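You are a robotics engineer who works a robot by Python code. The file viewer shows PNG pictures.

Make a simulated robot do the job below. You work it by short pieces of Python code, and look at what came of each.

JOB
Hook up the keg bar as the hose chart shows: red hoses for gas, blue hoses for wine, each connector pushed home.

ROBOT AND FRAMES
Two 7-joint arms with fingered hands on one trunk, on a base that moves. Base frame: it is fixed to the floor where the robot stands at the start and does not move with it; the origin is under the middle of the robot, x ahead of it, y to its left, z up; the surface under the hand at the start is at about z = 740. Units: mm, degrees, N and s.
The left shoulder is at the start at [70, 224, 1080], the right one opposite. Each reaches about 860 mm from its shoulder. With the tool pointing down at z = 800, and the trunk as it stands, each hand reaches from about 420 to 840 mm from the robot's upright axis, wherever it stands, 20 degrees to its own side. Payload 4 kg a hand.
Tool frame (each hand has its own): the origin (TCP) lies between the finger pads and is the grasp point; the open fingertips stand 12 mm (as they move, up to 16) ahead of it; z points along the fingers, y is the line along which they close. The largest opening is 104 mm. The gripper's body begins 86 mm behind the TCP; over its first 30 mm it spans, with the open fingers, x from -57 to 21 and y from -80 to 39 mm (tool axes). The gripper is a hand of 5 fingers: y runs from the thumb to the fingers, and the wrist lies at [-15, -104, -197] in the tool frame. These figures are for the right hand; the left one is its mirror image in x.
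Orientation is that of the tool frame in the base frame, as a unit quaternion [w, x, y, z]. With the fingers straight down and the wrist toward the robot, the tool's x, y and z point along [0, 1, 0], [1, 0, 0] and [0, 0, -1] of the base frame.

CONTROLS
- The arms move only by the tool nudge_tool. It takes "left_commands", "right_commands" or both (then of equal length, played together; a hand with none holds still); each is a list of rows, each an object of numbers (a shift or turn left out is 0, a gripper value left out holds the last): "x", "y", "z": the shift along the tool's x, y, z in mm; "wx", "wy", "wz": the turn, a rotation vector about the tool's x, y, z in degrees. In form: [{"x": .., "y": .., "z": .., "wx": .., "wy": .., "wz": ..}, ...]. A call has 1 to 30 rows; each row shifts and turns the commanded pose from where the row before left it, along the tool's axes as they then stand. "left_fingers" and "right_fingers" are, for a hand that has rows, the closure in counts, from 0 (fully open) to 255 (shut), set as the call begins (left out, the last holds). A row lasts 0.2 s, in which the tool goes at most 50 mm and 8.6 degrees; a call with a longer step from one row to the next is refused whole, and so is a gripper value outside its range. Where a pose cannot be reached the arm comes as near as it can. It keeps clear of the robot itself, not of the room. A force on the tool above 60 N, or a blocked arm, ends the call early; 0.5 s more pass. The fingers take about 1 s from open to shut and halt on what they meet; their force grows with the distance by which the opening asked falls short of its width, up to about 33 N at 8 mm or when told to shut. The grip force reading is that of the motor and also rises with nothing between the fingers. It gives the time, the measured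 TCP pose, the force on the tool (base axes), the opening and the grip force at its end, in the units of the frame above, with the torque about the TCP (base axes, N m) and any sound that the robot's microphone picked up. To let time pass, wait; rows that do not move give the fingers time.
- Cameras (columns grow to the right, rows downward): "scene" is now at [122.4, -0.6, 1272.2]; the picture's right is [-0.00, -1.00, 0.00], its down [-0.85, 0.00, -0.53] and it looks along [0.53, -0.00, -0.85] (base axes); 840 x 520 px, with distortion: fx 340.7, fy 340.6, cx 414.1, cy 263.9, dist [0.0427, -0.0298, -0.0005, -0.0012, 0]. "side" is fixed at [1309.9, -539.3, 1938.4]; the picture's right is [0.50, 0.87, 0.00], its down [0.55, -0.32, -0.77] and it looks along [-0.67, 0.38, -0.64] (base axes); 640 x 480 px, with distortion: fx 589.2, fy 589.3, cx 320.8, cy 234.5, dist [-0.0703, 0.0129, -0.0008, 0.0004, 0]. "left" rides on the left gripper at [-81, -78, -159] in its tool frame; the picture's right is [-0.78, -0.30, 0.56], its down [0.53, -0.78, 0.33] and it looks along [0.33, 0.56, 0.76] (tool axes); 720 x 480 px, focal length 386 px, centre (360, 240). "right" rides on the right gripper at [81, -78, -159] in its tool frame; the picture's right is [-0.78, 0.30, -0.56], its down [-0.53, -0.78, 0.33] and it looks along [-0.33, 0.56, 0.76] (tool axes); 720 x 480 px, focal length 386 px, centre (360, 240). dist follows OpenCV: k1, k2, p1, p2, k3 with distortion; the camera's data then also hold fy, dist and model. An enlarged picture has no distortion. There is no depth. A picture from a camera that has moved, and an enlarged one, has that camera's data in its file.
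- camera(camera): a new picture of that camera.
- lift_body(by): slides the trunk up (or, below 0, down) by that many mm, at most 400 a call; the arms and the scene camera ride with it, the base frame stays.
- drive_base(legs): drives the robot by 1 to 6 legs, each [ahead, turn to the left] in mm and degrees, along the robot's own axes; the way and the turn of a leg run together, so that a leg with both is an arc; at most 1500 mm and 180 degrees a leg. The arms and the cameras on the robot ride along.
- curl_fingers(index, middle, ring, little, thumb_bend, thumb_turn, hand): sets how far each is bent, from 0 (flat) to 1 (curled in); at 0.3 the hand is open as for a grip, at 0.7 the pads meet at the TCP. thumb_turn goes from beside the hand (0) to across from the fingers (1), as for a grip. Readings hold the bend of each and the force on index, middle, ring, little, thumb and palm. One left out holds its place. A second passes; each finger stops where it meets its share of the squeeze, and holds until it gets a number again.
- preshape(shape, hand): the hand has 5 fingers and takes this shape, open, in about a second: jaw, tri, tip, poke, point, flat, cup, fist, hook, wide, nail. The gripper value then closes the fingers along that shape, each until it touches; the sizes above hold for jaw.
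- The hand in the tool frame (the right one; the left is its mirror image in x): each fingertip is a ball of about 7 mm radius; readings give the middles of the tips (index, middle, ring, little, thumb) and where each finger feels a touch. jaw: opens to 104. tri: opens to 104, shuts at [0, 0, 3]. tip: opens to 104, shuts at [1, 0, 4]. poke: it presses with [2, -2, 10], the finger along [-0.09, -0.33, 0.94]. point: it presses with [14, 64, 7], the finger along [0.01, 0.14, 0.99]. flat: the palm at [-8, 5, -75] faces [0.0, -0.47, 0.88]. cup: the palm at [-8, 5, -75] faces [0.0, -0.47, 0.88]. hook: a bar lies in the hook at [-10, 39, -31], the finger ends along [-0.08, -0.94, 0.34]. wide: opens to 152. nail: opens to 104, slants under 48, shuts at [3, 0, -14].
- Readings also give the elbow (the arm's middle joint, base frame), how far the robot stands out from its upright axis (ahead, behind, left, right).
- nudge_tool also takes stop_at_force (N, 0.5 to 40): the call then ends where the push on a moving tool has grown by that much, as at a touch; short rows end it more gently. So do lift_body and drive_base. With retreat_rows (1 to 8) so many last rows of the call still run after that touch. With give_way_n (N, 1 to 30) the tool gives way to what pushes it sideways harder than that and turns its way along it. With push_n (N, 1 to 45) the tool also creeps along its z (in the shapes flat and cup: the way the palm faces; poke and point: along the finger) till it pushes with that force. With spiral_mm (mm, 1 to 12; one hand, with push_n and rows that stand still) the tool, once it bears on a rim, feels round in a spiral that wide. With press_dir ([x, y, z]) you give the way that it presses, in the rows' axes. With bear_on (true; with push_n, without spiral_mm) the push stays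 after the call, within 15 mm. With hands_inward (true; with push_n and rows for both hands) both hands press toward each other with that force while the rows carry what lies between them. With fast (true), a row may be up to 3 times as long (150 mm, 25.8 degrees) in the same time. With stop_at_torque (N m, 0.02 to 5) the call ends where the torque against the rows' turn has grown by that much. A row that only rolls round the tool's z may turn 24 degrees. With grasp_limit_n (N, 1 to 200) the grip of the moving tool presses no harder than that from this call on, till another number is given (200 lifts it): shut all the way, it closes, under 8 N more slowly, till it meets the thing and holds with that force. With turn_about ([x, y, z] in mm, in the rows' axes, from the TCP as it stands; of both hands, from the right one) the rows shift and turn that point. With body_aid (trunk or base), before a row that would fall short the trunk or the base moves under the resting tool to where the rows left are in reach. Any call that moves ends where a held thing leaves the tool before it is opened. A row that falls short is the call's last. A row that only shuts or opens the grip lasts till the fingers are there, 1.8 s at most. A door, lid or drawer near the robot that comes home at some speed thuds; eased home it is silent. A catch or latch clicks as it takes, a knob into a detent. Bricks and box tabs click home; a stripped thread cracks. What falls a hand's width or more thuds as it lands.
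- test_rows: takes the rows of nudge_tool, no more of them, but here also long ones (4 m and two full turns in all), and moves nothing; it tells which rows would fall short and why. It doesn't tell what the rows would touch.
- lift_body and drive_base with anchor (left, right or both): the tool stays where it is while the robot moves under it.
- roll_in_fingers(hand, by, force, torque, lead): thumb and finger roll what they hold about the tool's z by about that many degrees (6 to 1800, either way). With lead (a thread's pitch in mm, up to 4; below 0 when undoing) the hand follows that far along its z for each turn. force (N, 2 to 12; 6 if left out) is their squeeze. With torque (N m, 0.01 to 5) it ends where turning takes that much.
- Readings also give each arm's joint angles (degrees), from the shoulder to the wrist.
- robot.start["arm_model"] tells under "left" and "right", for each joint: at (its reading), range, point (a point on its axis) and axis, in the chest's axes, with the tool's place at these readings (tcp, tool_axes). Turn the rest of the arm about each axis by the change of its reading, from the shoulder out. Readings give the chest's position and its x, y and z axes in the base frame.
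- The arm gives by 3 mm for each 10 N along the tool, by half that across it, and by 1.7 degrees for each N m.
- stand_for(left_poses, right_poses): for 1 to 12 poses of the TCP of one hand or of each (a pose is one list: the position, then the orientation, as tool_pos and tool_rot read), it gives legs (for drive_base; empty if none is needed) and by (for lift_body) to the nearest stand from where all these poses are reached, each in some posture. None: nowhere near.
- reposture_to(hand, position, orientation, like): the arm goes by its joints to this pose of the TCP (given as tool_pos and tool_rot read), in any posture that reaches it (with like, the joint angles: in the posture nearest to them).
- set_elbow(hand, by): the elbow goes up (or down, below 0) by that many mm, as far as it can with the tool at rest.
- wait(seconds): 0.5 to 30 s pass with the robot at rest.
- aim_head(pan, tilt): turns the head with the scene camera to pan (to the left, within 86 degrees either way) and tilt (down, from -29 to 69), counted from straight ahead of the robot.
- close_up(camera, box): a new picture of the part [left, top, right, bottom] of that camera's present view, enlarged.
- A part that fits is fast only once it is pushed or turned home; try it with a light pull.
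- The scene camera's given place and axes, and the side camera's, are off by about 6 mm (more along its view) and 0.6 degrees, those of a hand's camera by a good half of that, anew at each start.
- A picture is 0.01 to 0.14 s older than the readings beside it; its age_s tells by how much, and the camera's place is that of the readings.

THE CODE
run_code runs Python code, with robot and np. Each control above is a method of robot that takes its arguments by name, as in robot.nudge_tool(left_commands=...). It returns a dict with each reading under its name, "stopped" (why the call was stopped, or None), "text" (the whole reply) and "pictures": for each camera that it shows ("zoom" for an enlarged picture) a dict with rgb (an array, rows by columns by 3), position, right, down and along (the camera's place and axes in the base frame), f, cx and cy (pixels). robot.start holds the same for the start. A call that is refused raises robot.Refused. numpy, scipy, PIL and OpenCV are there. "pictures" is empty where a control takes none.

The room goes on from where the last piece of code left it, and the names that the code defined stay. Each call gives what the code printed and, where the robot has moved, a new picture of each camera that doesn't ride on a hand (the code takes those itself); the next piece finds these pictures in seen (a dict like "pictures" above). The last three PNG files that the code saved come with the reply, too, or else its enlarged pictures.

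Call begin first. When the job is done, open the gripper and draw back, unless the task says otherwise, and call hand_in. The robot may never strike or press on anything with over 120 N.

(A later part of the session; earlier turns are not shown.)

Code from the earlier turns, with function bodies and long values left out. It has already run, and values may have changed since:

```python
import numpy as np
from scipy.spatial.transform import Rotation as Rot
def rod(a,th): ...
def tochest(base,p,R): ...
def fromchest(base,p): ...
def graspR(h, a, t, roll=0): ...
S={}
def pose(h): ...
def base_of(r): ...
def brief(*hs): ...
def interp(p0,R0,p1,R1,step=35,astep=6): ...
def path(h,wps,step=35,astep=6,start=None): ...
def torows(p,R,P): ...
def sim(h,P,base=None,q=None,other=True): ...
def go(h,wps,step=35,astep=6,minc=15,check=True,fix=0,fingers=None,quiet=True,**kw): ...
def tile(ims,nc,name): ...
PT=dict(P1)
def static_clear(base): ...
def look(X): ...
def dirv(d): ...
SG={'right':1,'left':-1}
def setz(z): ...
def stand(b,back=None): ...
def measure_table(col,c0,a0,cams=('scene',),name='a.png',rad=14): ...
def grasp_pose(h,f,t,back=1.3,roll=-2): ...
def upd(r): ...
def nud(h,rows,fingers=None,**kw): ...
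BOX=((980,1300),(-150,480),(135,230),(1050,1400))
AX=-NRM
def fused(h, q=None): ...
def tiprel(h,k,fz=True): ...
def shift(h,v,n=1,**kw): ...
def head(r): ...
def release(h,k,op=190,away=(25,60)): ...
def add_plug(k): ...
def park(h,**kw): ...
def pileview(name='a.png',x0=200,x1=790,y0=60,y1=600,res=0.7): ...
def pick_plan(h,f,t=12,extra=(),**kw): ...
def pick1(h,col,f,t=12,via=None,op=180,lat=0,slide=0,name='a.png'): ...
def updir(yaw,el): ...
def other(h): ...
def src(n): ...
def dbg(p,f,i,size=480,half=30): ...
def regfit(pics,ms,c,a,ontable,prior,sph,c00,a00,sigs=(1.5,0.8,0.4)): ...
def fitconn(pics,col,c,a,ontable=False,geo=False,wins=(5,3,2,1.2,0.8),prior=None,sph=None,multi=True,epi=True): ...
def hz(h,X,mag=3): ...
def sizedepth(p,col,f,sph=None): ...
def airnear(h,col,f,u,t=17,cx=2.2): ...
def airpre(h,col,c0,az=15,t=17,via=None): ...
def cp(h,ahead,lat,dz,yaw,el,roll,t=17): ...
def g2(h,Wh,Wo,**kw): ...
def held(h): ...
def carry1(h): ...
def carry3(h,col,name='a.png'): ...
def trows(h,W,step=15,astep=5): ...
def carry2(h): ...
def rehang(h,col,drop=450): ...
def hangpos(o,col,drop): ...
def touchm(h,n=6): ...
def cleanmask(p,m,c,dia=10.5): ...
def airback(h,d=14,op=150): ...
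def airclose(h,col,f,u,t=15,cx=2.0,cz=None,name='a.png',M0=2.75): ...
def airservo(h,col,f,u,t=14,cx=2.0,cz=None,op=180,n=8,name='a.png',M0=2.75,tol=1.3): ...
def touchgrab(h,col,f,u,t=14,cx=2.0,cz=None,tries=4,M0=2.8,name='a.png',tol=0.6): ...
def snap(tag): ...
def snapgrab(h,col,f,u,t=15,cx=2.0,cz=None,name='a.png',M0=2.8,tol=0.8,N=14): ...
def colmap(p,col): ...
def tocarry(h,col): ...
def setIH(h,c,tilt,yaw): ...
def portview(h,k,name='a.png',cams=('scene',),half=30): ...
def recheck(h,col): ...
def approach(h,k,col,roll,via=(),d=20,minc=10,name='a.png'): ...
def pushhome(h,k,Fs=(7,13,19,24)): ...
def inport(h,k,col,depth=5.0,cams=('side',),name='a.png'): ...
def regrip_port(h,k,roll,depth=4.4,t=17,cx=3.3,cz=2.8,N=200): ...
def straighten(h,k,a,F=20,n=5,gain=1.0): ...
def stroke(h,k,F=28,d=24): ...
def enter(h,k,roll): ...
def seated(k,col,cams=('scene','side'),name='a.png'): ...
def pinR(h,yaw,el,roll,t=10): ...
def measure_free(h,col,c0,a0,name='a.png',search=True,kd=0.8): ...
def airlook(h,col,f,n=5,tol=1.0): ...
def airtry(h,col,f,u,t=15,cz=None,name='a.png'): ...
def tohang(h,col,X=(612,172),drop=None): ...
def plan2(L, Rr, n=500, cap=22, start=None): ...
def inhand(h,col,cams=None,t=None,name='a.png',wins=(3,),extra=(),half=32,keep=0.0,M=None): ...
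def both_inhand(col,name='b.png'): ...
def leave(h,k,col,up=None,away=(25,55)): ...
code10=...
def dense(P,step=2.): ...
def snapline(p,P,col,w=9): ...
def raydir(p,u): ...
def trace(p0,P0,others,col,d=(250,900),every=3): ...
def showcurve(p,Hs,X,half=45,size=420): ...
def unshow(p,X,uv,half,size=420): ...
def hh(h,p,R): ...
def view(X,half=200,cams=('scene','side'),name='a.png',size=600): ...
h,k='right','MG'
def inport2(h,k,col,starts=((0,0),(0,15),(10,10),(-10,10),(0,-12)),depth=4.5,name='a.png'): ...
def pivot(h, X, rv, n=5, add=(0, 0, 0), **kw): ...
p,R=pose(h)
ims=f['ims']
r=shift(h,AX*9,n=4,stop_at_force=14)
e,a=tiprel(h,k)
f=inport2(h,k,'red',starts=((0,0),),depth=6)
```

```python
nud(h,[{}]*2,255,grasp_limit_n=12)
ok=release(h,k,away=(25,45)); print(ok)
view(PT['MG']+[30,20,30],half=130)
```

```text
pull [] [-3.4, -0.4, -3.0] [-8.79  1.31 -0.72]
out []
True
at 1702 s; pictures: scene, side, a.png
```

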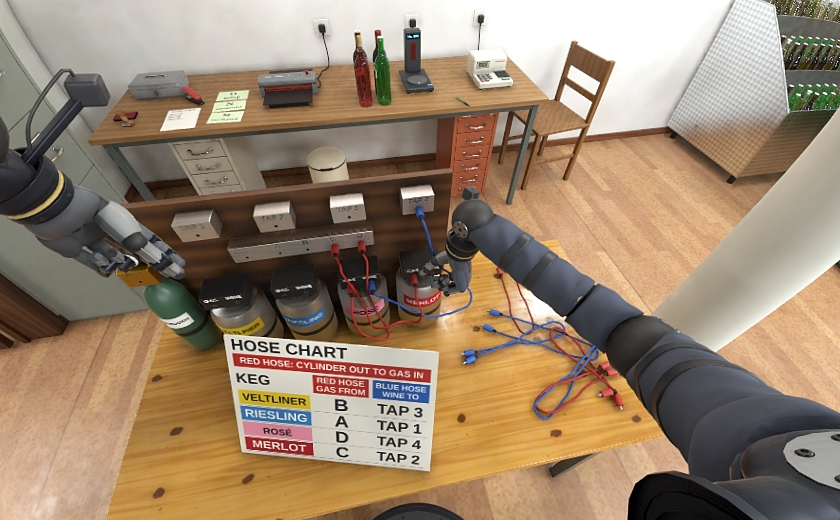

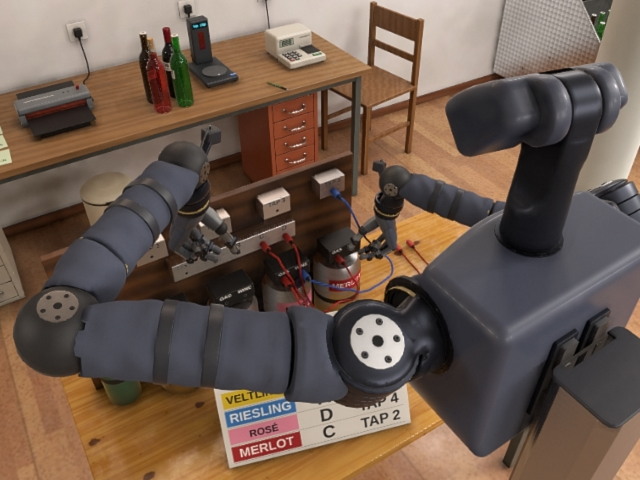

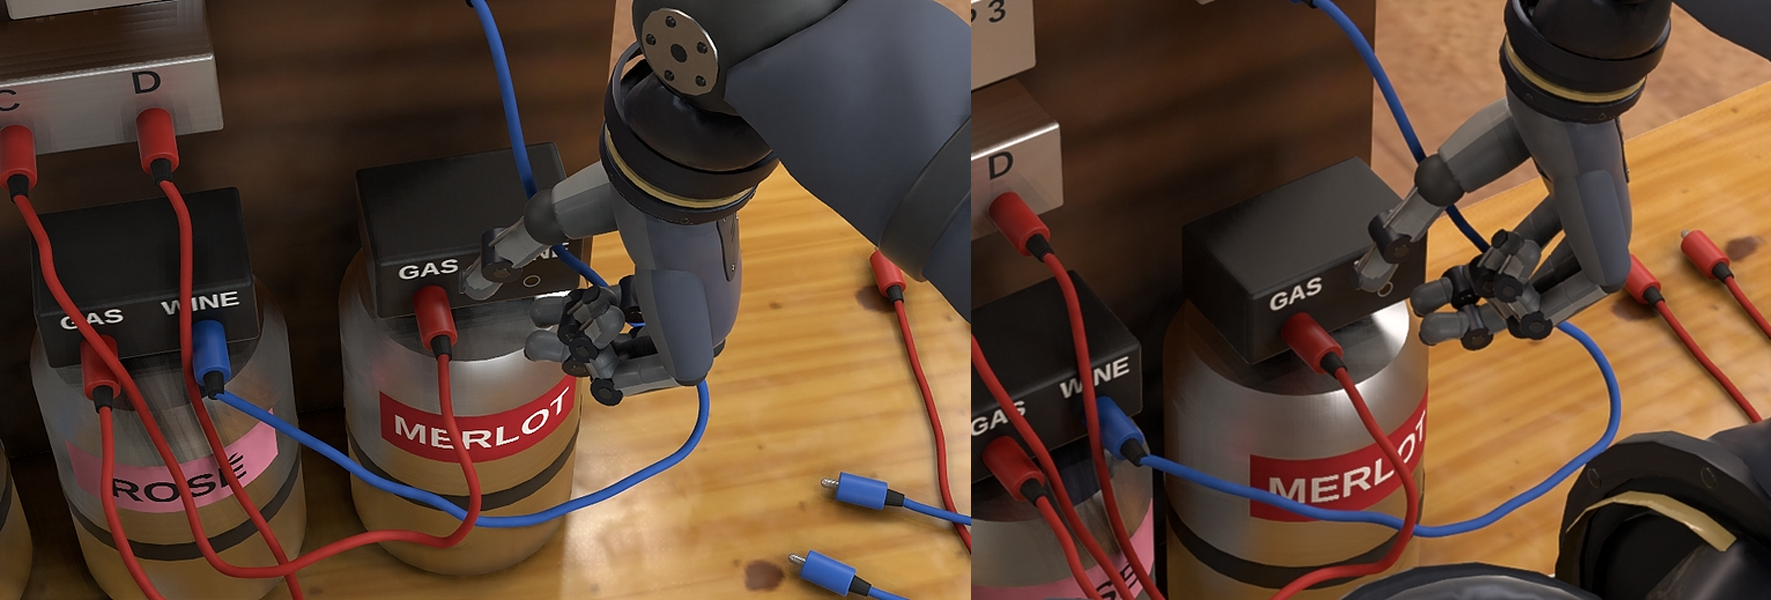

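```python
p,R=pose(h)
r=go(h,[(p+[45,5,30],R),(p+[70,25,130],R),(p+[80,60,220],R)],step=12,minc=6,stop_at_force=5); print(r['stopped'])
go(h,[park(h)],minc=10); look(PT[k]); seated(k,'red',name='c.png'); add_plug(k)
for n in ['pileview','measure_table','pick_plan','pick1','pinR','table_pose','trace']:
    try:
        print(src(n)[1]); print('-----')
    except Exception as e:
        print(n,'ERR',e)
```

```text
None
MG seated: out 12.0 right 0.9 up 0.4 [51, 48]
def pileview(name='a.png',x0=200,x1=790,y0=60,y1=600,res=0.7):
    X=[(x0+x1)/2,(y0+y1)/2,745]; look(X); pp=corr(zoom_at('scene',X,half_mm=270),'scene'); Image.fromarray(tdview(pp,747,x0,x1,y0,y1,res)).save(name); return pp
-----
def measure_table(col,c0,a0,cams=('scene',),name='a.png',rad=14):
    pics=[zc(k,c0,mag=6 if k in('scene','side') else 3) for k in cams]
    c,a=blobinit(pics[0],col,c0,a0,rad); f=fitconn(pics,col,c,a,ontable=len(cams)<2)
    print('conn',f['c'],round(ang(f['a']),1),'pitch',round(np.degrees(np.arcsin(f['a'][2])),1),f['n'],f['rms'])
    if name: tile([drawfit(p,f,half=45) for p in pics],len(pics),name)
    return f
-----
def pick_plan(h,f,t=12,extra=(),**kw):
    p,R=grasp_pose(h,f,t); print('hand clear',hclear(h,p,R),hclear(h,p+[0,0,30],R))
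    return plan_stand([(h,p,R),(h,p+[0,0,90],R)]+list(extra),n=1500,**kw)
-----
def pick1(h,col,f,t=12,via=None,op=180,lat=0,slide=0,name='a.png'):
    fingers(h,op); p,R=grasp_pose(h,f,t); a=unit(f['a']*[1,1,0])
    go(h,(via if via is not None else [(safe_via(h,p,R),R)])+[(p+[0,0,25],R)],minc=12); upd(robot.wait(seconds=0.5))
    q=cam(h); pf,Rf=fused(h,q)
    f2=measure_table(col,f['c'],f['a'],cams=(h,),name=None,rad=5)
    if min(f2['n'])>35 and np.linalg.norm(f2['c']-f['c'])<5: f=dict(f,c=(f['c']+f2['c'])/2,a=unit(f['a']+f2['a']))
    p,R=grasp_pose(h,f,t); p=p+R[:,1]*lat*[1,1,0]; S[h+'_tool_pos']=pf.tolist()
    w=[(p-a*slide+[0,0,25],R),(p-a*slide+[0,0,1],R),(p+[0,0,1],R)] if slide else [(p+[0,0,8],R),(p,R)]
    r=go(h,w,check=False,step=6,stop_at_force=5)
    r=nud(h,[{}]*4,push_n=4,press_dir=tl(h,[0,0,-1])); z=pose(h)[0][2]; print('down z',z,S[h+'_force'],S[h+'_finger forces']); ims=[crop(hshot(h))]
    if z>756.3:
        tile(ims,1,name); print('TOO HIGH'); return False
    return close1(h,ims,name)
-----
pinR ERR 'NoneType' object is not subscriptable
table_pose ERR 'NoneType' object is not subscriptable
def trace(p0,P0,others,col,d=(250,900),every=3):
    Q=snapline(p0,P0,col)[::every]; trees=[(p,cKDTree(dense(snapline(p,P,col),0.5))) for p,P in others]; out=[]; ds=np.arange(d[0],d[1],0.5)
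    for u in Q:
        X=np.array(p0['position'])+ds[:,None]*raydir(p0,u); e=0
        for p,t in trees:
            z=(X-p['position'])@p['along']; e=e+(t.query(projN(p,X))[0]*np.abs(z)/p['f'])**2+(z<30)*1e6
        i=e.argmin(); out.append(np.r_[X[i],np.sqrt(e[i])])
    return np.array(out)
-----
at 1717 s; pictures: scene, side, c.png
```

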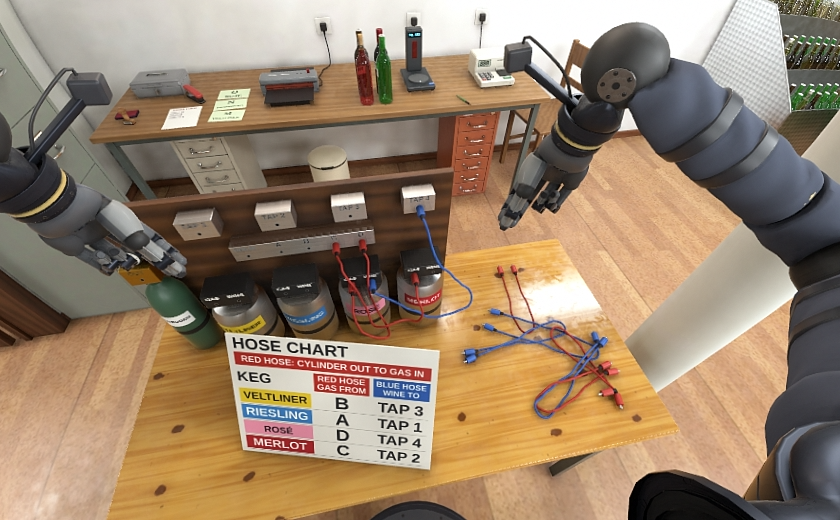

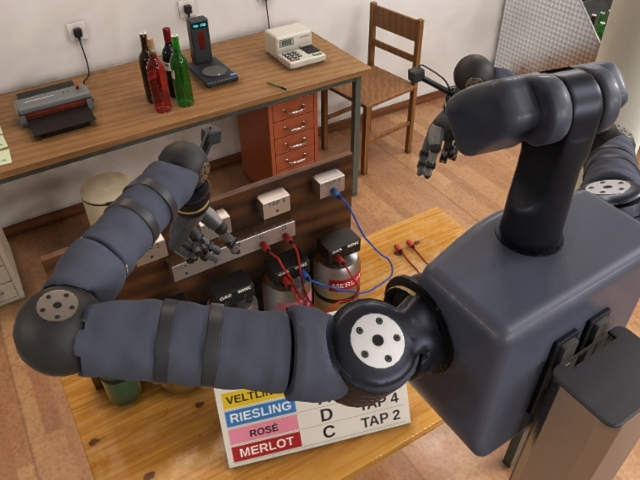

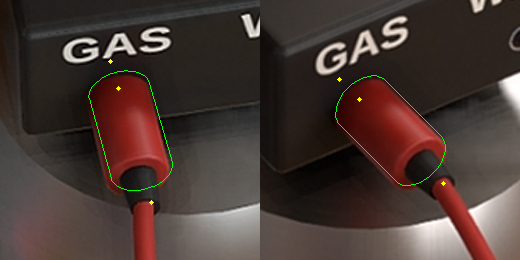

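```python
code10+='''
def view(X,half=200,cams=('scene','side'),name='a.png',size=600):
    ims=[]
    for c in cams:
        p=cam(c); k=p['f']/((np.array(X)-p['position'])@np.array(p['along']))
        mag=min(6,max(1.0,np.asarray(p['rgb']).shape[0]/(2*half*k)))
        q=zoom_at(c,np.array(X,float),mag=mag); im=np.asarray(q['rgb']).astype(np.uint8)
        ims.append(cv2.resize(im,(int(size*im.shape[1]/im.shape[0]),size),interpolation=cv2.INTER_CUBIC))
    Image.fromarray(np.hstack(ims)).save(name)
'''
pp=pileview(res=0.55)
import inspect
for n in ['close1','grasp_pose','plan_stand','safe_via','genR','air_pose','airlook','settle']:
    try: print(src(n)[1]); print('-----')
    except Exception as e: print(n,'ERR',e)
```

```text
-----
-----
-----
-----
-----
-----
-----
-----
(h, yaw, el, roll, t=10)
at 1719 s; pictures: scene, side, a.png
```

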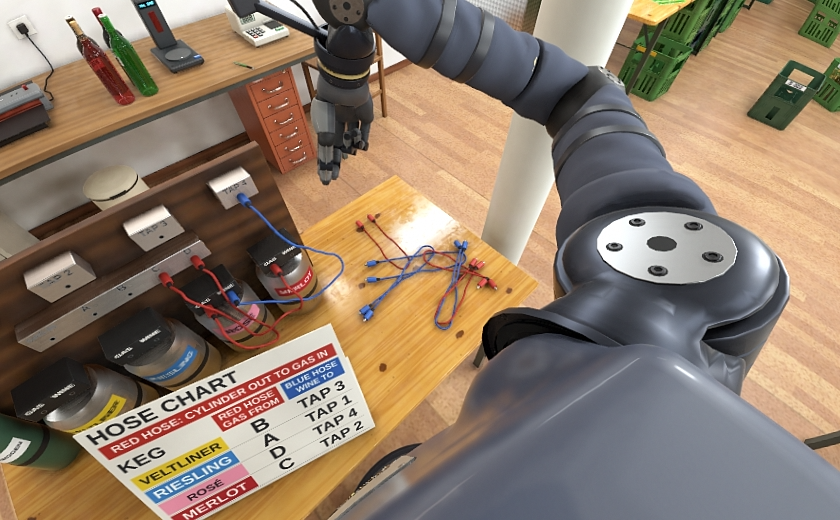

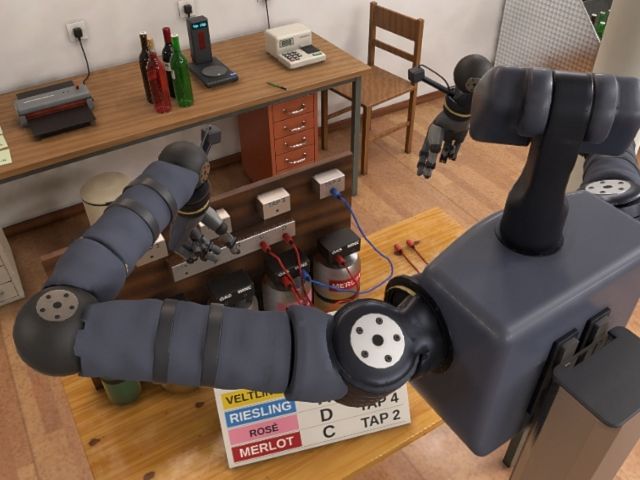

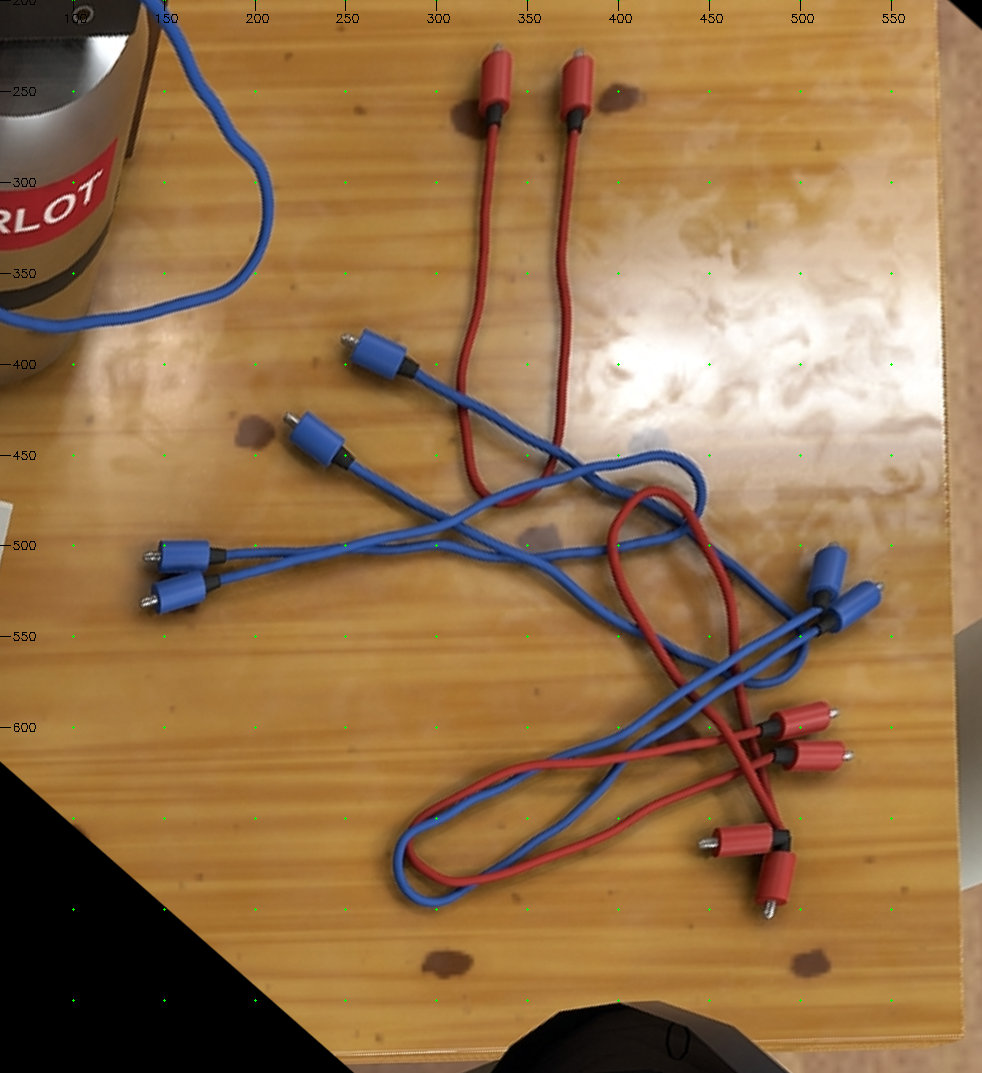

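```python
look([245,350,745])
fa=measure_table('red',np.array([243,332,747.8]),dirv(180),name='a.png'); fb=measure_table('red',np.array([246,377,747.8]),dirv(180),name='b.png')
for f_ in (fa,fb):
    for hh_ in ('right',):
        print(hh_,pick_plan(hh_,f_,t=10,start=(1055,45,198,1205)))
print(BOX)
```

```text
conn [247.04 332.19 747.05] 177.4 pitch 0.0 [67] (0.13, 0.104, 0.1, [])
conn [249.81 376.81 747.05] 176.9 pitch 0.1 [78] (0.15, 0.085, 0.03, [])
hand clear {'bar': (26, 23), 'chart': (318, 23), 'plugs': (155, 23)} {'bar': (26, 23), 'chart': (314, 23), 'plugs': (155, 23)}
here -60 stand [1044.   48.  207. 1171.] 0.6 [(1, [50, 28, -5, 31, -19, -83, 107]), (1, [49, 30, -1, 48, -21, -97, 98])]
right ((np.float64(1043.724575659735), np.float64(48.3718504898221), np.float64(207.27019427765296), np.float64(1170.6784812618948)), 0.5843501760999553)
hand clear {'bar': (70, 23), 'chart': (340, 23), 'plugs': (194, 23)} {'bar': (70, 23), 'chart': (337, 23), 'plugs': (194, 23)}
here -60 stand [1015.   50.  218. 1155.] 29.9 [(30, [37, 20, 55, 61, -55, -78, 78]), (30, [90, 79, -113, 71, 60, -85, 134])]
right ((np.float64(1015.3542271480442), np.float64(50.21265279148386), np.float64(218.22985354579455), np.float64(1155.015060968437)), 29.934350113702425)
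((980, 1300), (-150, 480), (135, 230), (1050, 1400))
at 1720 s; pictures: scene, side, a.png, b.png
```

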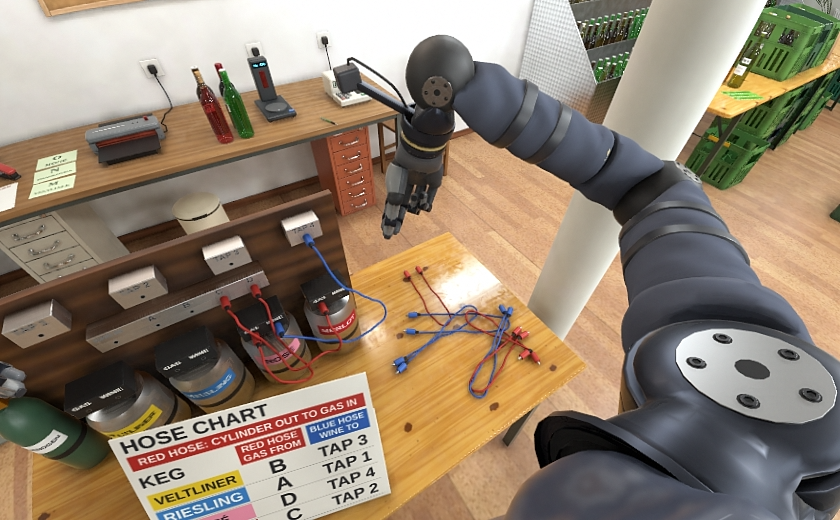

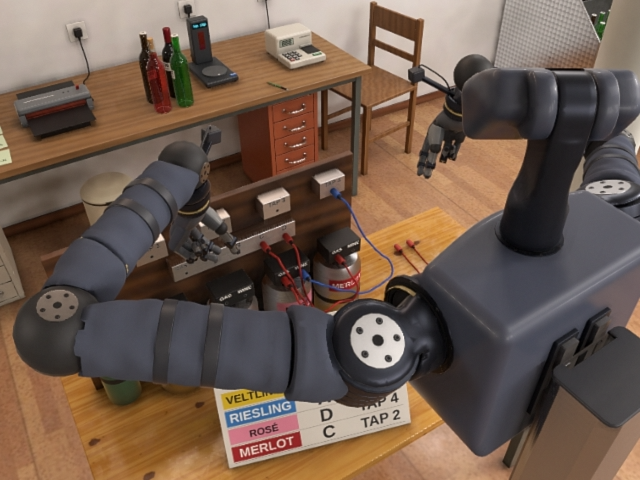

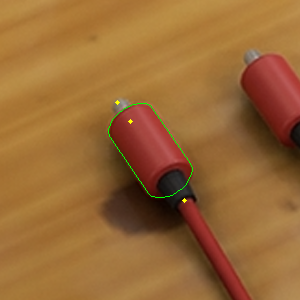

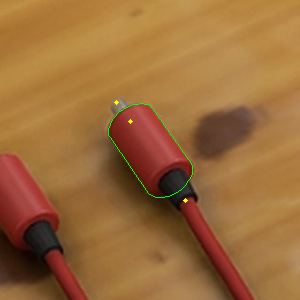

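```python
print(src('static_clear')[1]); print(src('drive_check')[1]); print(src('drive_to')[1]); print(src('setz')[1])
brief('left'); brief('right')
def simfrom(h,b,W,start=None,q=None,step=25):
    b0=base_of(S); p,R=pose(h); pc,Rc=tochest(b0,p,R)
    p0=fromchest(b,pc); R0=rod(np.array([0,0,1.]),np.radians(b[2]-b0[2]))@R
    if start is not None: p0,R0=start
    P=[]
    for w in W: P+=interp(p0,R0,np.array(w[0],float),w[1],step,6); p0,R0=np.array(w[0],float),w[1]
    return sim(h,P,base=b,q=q,other=False)
p,R=grasp_pose('right',fb,10)
for b in [(1015,50,218,1155),(1030,60,205,1180),(1020,80,200,1180),(1020,100,195,1190),(1040,60,200,1200),(1010,120,195,1200)]:
    print(b,static_clear(b),simfrom('right',b,[(p+[120,0,200],R),(p+[0,0,90],R),(p,R)]))
```

```text
Traceback (most recent call last):
  File "code265", line 1, in <module>
    print(src('static_clear')[1]); print(src('drive_check')[1]); print(src('drive_to')[1]); print(src('setz')[1])
          ~~~~~~~~~~~~~~~~~~~^^^
TypeError: 'NoneType' object is not subscriptable
at 1720 s; pictures: none, as the robot has not moved
```

```python
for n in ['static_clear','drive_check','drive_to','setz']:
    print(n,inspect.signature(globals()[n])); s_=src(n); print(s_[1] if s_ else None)
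brief('left'); brief('right')
def simfrom(h,b,W,start=None,q=None,step=25):
    b0=base_of(S); p,R=pose(h); pc,Rc=tochest(b0,p,R)
    p0=fromchest(b,pc); R0=rod(np.array([0,0,1.]),np.radians(b[2]-b0[2]))@R
    if start is not None: p0,R0=start
    P=[]
    for w in W: P+=interp(p0,R0,np.array(w[0],float),w[1],step,6); p0,R0=np.array(w[0],float),w[1]
    return sim(h,P,base=b,q=q,other=False)
p,R=grasp_pose('right',fb,10)
for b in [(1015,50,218,1155),(1030,60,205,1180),(1020,80,200,1180),(1020,100,195,1190),(1040,60,200,1200),(1010,120,195,1200)]:
    print(b,static_clear(b),simfrom('right',b,[(p+[120,0,200],R),(p+[0,0,90],R),(p,R)]))
```

```text
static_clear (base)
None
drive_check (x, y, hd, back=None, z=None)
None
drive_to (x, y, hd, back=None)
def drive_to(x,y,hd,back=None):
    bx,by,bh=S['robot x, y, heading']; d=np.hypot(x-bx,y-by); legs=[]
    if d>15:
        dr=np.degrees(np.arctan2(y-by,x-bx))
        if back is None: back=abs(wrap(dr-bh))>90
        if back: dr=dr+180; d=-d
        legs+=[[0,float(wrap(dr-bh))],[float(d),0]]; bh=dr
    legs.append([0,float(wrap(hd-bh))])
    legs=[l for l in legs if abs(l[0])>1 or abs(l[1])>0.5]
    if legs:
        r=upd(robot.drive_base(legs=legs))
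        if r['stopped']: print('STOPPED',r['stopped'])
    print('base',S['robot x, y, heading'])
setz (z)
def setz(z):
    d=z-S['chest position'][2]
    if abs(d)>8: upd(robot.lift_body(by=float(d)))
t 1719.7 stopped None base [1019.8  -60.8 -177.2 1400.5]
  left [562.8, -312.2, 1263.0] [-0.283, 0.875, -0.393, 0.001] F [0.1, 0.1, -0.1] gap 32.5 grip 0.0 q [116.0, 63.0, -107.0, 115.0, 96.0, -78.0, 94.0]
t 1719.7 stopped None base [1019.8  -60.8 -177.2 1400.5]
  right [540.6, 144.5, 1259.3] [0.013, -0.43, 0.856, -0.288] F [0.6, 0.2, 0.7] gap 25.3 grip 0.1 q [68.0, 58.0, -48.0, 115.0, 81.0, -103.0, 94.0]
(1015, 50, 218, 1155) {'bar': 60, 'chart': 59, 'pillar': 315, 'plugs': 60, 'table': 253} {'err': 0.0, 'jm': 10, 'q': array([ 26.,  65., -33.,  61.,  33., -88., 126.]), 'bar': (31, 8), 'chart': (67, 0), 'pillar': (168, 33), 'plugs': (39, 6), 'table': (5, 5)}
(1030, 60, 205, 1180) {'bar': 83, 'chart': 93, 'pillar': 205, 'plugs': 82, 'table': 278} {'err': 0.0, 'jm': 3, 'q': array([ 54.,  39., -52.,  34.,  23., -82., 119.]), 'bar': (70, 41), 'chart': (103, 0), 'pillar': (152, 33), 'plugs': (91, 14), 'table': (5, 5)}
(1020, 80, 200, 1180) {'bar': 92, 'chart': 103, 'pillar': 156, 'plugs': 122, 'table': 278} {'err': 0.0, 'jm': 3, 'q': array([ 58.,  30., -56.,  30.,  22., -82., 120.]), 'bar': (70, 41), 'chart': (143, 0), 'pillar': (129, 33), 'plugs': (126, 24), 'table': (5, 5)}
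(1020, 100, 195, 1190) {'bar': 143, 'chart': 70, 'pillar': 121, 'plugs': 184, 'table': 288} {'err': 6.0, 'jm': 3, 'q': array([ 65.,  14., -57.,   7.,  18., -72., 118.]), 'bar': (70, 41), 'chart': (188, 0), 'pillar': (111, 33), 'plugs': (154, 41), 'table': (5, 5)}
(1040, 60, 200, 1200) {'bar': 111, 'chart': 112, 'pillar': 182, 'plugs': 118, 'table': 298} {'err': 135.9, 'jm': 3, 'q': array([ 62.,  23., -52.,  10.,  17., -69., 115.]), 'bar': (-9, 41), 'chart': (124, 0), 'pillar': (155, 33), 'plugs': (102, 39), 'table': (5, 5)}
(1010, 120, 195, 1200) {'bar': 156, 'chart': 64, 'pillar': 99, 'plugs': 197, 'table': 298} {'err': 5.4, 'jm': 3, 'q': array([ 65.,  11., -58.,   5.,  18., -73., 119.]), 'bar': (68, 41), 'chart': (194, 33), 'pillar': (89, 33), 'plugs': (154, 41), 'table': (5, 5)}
at 1720 s; pictures: none, as the robot has not moved
```

```python
go('left',[park('left',dz=-40,lat=250)],minc=15); go('right',[park('right',dz=-60,lat=230)],minc=15)
for b in [(1020,70,208,1150),(1020,70,208,1110),(1020,90,203,1130),(1025,60,210,1120),(1010,80,208,1140)]:
    print(b,static_clear(b),simfrom('right',b,[(p+[120,0,200],R),(p+[0,0,90],R),(p,R)]))
```

```text
(1020, 70, 208, 1150) {'bar': 93, 'chart': 127, 'pillar': 219, 'plugs': 64, 'table': 329} {'err': 0.0, 'jm': 3, 'q': array([ 53.,  51., -59.,  51.,  33., -89., 125.]), 'bar': (70, 41), 'chart': (129, 0), 'pillar': (140, 33), 'plugs': (67, 14), 'table': (5, 5)}
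(1020, 70, 208, 1110) {'bar': 84, 'chart': 103, 'pillar': 219, 'plugs': 63, 'table': 289} {'err': 0.0, 'jm': 3, 'q': array([ 58.,  55., -64.,  57.,  38., -93., 126.]), 'bar': (67, 6), 'chart': (110, 0), 'pillar': (143, 33), 'plugs': (69, 14), 'table': (5, 5)}
(1020, 90, 203, 1130) {'bar': 106, 'chart': 135, 'pillar': 164, 'plugs': 100, 'table': 309} {'err': 0.0, 'jm': 3, 'q': array([ 60.,  42., -63.,  47.,  32., -92., 124.]), 'bar': (70, 41), 'chart': (144, 0), 'pillar': (125, 33), 'plugs': (114, 14), 'table': (5, 5)}
(1025, 60, 210, 1120) {'bar': 95, 'chart': 98, 'pillar': 244, 'plugs': 66, 'table': 299} {'err': 0.0, 'jm': 3, 'q': array([ 55.,  57., -62.,  55.,  38., -90., 125.]), 'bar': (68, 6), 'chart': (103, 0), 'pillar': (153, 33), 'plugs': (63, 14), 'table': (5, 5)}
(1010, 80, 208, 1140) {'bar': 83, 'chart': 129, 'pillar': 208, 'plugs': 55, 'table': 319} {'err': 0.0, 'jm': 3, 'q': array([ 53.,  53., -62.,  57.,  36., -91., 129.]), 'bar': (70, 41), 'chart': (133, 0), 'pillar': (129, 33), 'plugs': (64, 14), 'table': (5, 5)}
at 1722 s; pictures: scene, side
```

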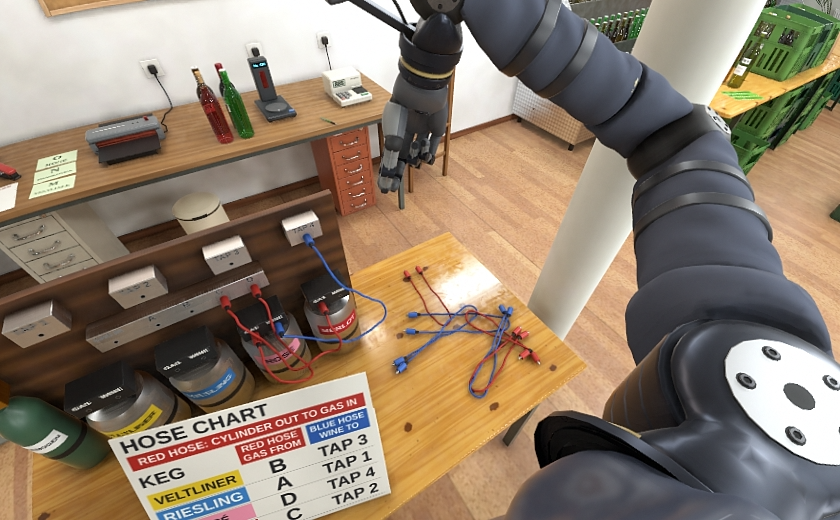

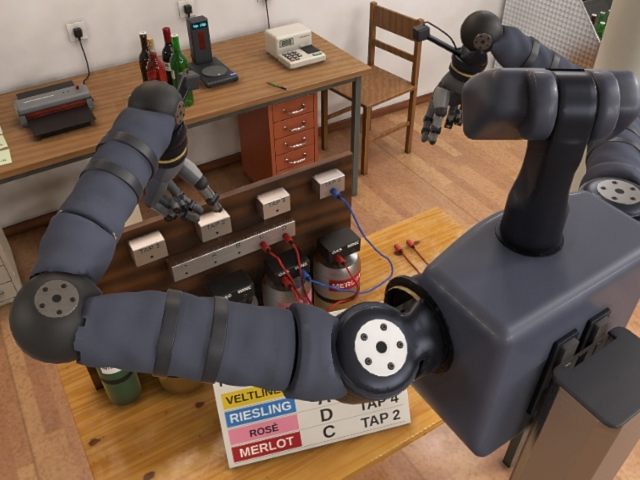

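```python
stand((1020,90,203,1400))
b=base_of(S); go('right',[(fromchest(b,[480,-400,-80]),graspR('right',dirv(b[2]+25),10,SG['right']*20))],minc=30); brief('right')
print(static_clear((b[0],b[1],b[2],1135))); setz(1135)
look([245,350,745]); fb=measure_table('red',np.array([249,377,747.8]),dirv(177),name='b.png')
p,R=grasp_pose('right',fb,10); print(sim('right',path('right',[(p+[120,0,200],R),(p+[0,0,90],R),(p,R)],25,6)))
```

```text
drive clear [(123, False), (164, True)] end 164
base [1022.0, 92.2, -156.6]
t 1731.3 stopped None base [1018.3   90.8 -156.5 1400.1]
  right [417.6, 265.6, 1319.3] [-0.007, -0.388, 0.901, -0.194] F [-0.9, 0.4, -0.3] gap 25.3 grip 0.0 q [86.0, 73.0, -60.0, 107.0, 77.0, -109.0, 98.0]
{'bar': 131, 'chart': 157, 'pillar': 118, 'plugs': 182, 'table': 297}
conn [249.63 376.65 747.05] 177.0 pitch 0.1 [78] (0.15, 0.074, 0.02, [])
{'err': 0.0, 'jm': 3, 'q': array([ 59.,  43., -62.,  48.,  31., -91., 125.]), 'bar': (70, 41), 'chart': (248, 30), 'pillar': (118, 33), 'plugs': (154, 41), 'table': (5, 5), 'other': (330, 26)}
at 1736 s; pictures: scene, side, b.png
```

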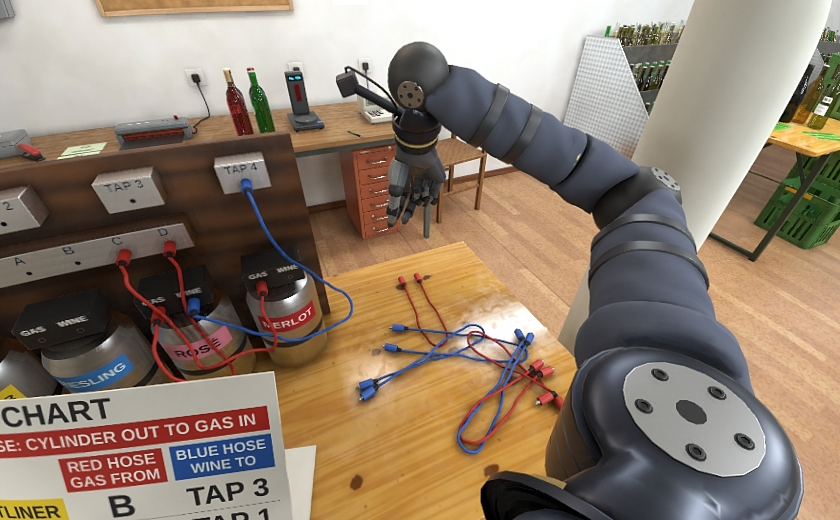

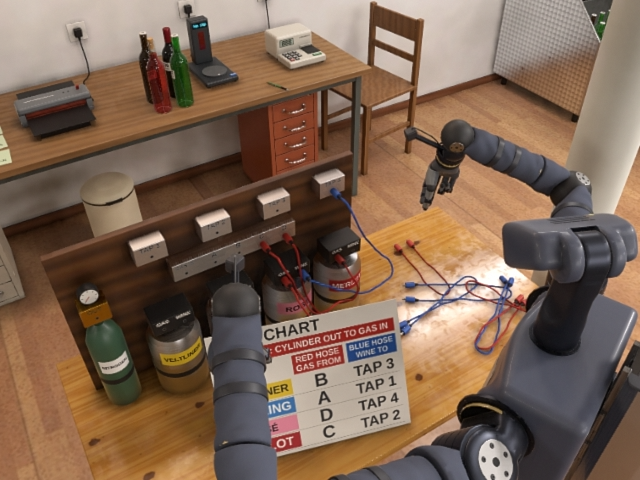

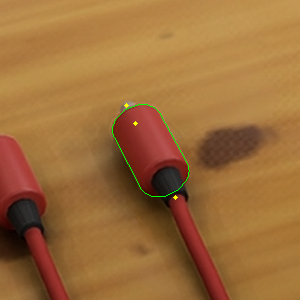

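```python
ok=pick1('right','red',fb,t=10,via=[(p+[90,-20,170],R),(p+[0,0,80],R)]); print(ok); touchm('right',3)
```

```text
conn [251.65 376.13 747.05] 177.0 pitch -0.0 [57] (0.14, 0.154, 0.06, [])
down z 753.6 [-0.5, -0.1, 3.0] [0.0, 0.3, 0.1, 0.0, 3.0, 0.0]
   gap 7.8 F [10.2, 7.1, 0.1, 0.1, 16.2, 0.1] d [[-0.1, -3.7, 0.1], [-1.6, -3.4, 0.1], [-0.1, 5.4, 1.8]] touch [[8.8, 6.9, 5.9], [-10.5, 7.8, 4.0], [-0.8, -7.4, 4.6]]
   gap 7.7 F [8.5, 6.7, 0.1, 0.0, 14.9, 0.0] d [[0.1, -5.3, 0.0], [-0.6, -3.2, 0.8], [0.9, 4.6, 2.0]] touch [[9.0, 5.3, 5.8], [-9.5, 8.0, 4.7], [0.2, -8.2, 4.8]]
True
   touch z [6.4 5.  4.6] M 5.34 dz [0.6 1.1 1.8] dx [-0.2 -1.2  0.5] x [  8.7 -10.1  -0.2] y [ 6.3  7.9 -7.8] gap 7.7 F [8.5, 6.7, 14.9]
at 1748 s; pictures: scene, side, a.png
```

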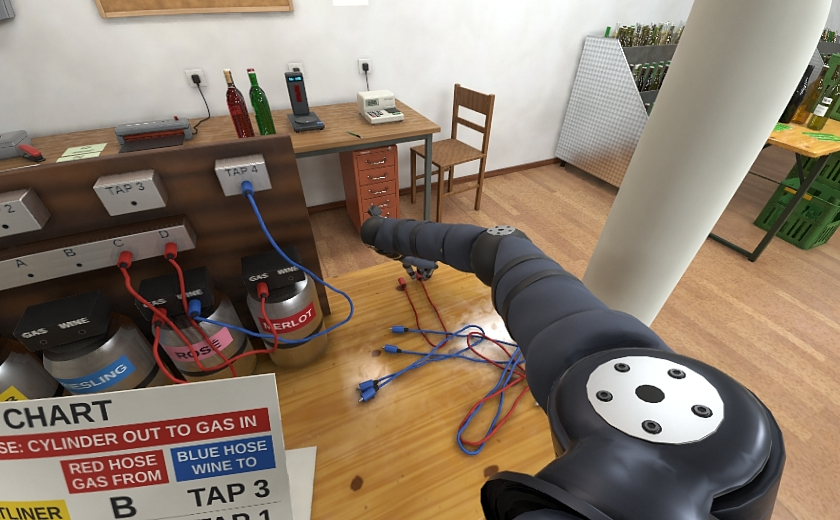

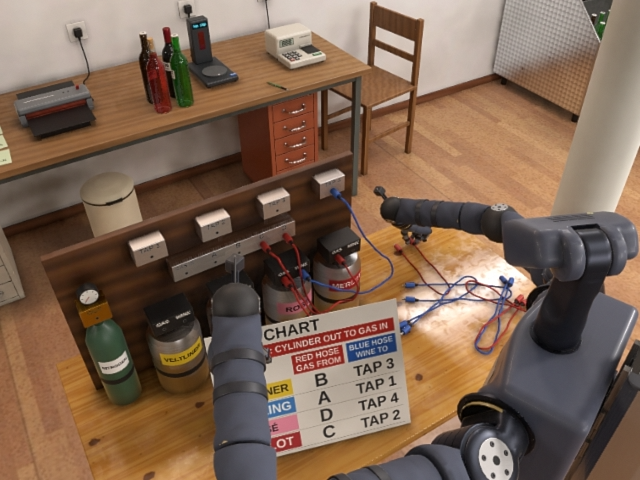

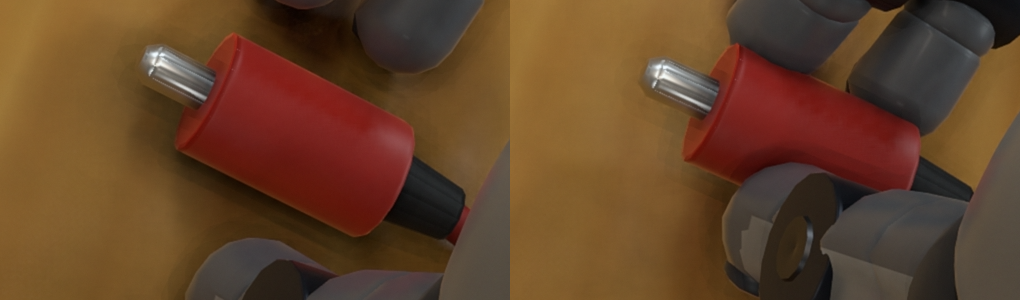

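```python
h='right'
def pR(h,az,el,roll,t=10): return graspR(h,updir(az,el),t,SG[h]*roll)
W=[(np.array([240,380,850.]),pR(h,182,15,8)),(np.array([235,380,940.]),pR(h,190,28,15))]
print(sim(h,path(h,W,15,5)))
r=go(h,W,step=8,astep=3,minc=10,stop_at_force=2.5); brief(h); touchm(h,2)
view([380,360,800],half=200)
```

```text
{'err': 0.0, 'jm': 25, 'q': array([ 38.,  65., -26.,  88.,  35., -80., 121.]), 'bar': (77, 41), 'chart': (265, 30), 'pillar': (134, 33), 'plugs': (196, 41), 'table': (29, 5), 'other': (330, 26)}
t 1755.3 stopped None base [1018.8   90.2 -156.5 1144.5]
  right [234.6, 380.3, 940.2] [-0.311, -0.099, 0.932, -0.156] F [-0.1, 0.1, 0.0] gap 8.3 grip 15.5 q [68.0, 75.0, -70.0, 88.0, 46.0, -70.0, 134.0]
   touch z [5. 5. 5.] M 5.03 dz [1.2 2.6 2. ] dx [-0.4 -1.4  0.1] x [ 7.7 -9.8 -1. ] y [ 5.8  6.5 -9. ] gap 8.3 F [9.2, 6.2, 15.3]
at 1757 s; pictures: scene, side, a.png
```

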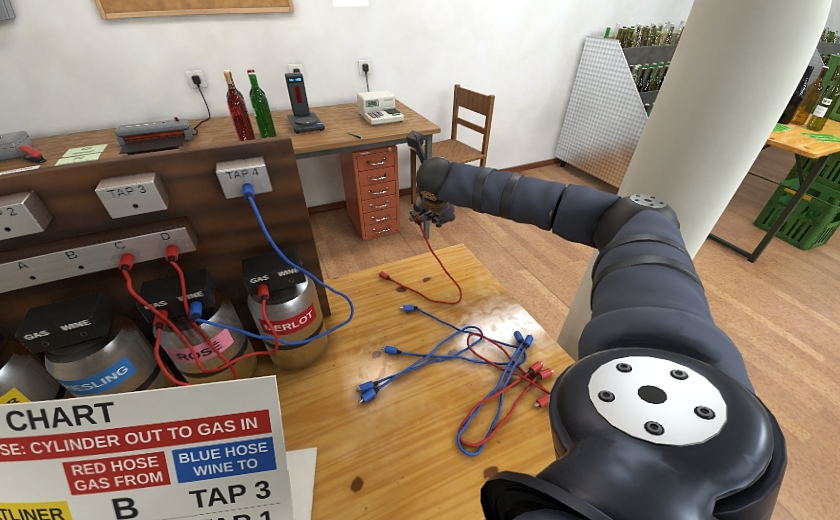

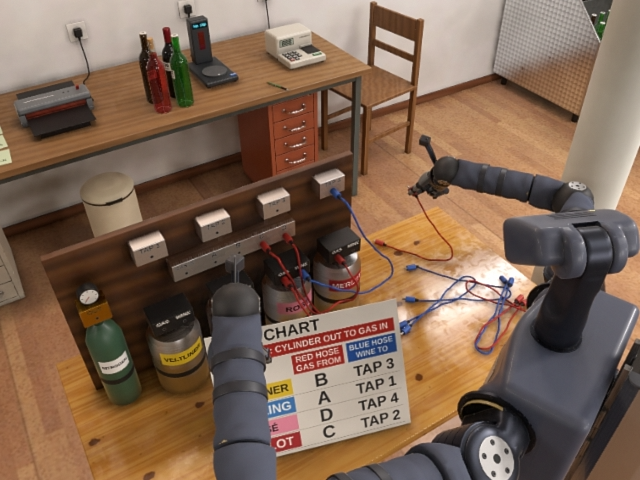

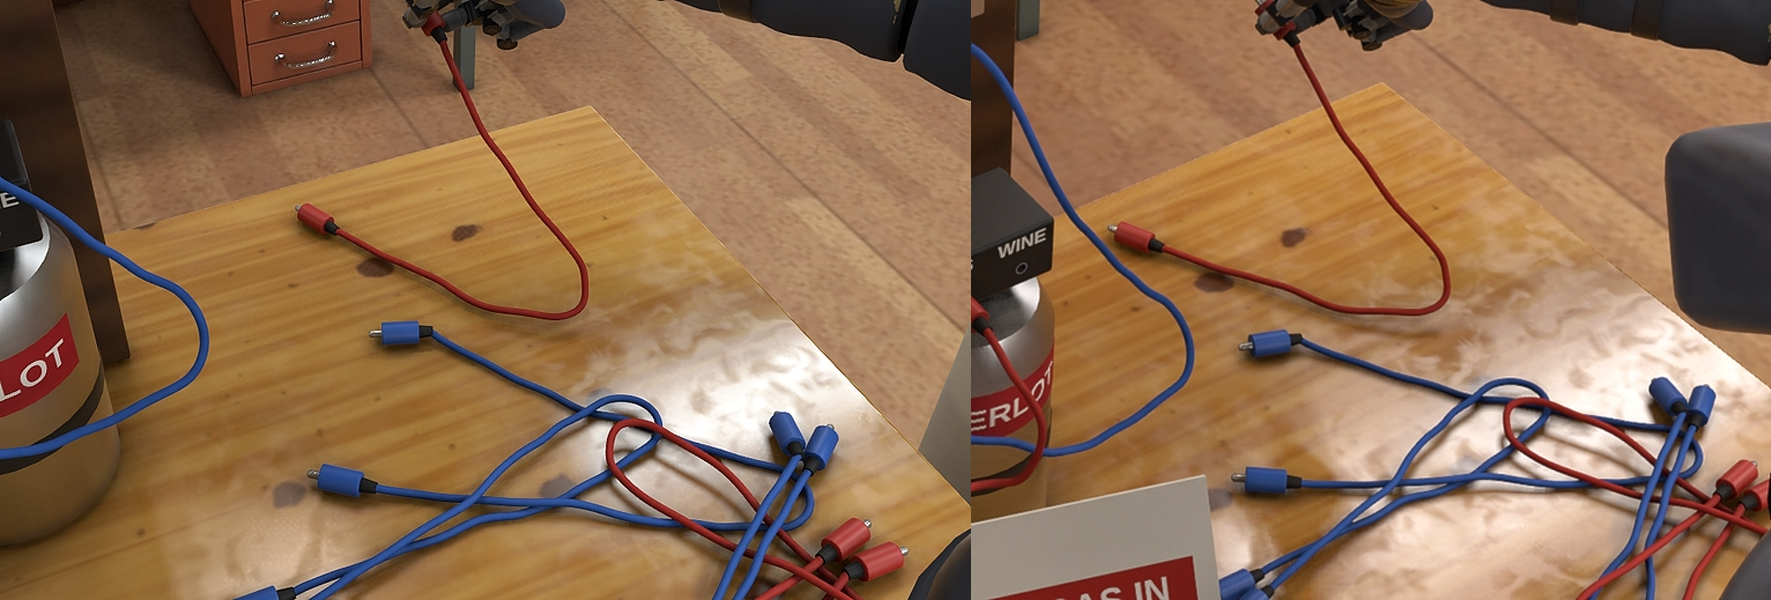

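```python
r=upd(robot.lift_body(by=float(1435-S['chest position'][2]),stop_at_force=4)); print(head(r)); brief(h); touchm(h,1)
W=[(np.array([380,350,1380.]),pR(h,215,38,15)),(np.array([520,260,1460.]),pR(h,245,42,12)),(np.array([600,150,1470.]),pR(h,256.6,42,10))]
print(sim(h,path(h,W,15,5)))
r=go(h,W,step=14,astep=4,minc=25); brief(h); touchm(h,2); look([600,170,1200])
```

```text
[]
t 1775.3 stopped None base [1019.7   90.8 -156.5 1432.8]
  right [234.8, 380.6, 1229.6] [-0.312, -0.098, 0.932, -0.158] F [0.8, 0.1, -0.1] gap 7.5 grip 16.5 q [68.0, 75.0, -69.0, 88.0, 46.0, -70.0, 133.0]
   touch z [5.9 5.2 4.2] M 5.10 dz [1.7 0.2 1.1] dx [ 0.  -0.8 -0.7] x [10.5 -9.7 -0.2] y [ 5.7  7.1 -8.4] gap 7.0 F [8.2, 6.1, 14.0]
{'err': 19.7, 'jm': 3, 'q': array([ 76.,  92., -27., 141., 101., -74., 108.]), 'bar': (224, 0), 'chart': (461, 5), 'pillar': (115, 33), 'plugs': (329, 1), 'table': (480, 5), 'other': (330, 26)}
sim right {'err': 19.7, 'jm': 3, 'q': array([ 76.,  92., -27., 141., 101., -74., 108.]), 'bar': (224, 0), 'chart': (461, 5), 'pillar': (115, 33), 'plugs': (329, 1), 'table': (479, 5), 'other': (330, 26)}
Traceback (most recent call last):
  File "code271", line 4, in <module>
    r=go(h,W,step=14,astep=4,minc=25); brief(h); touchm(h,2); look([600,170,1200])
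Exception: path not clear
at 1776 s; pictures: scene, side
```

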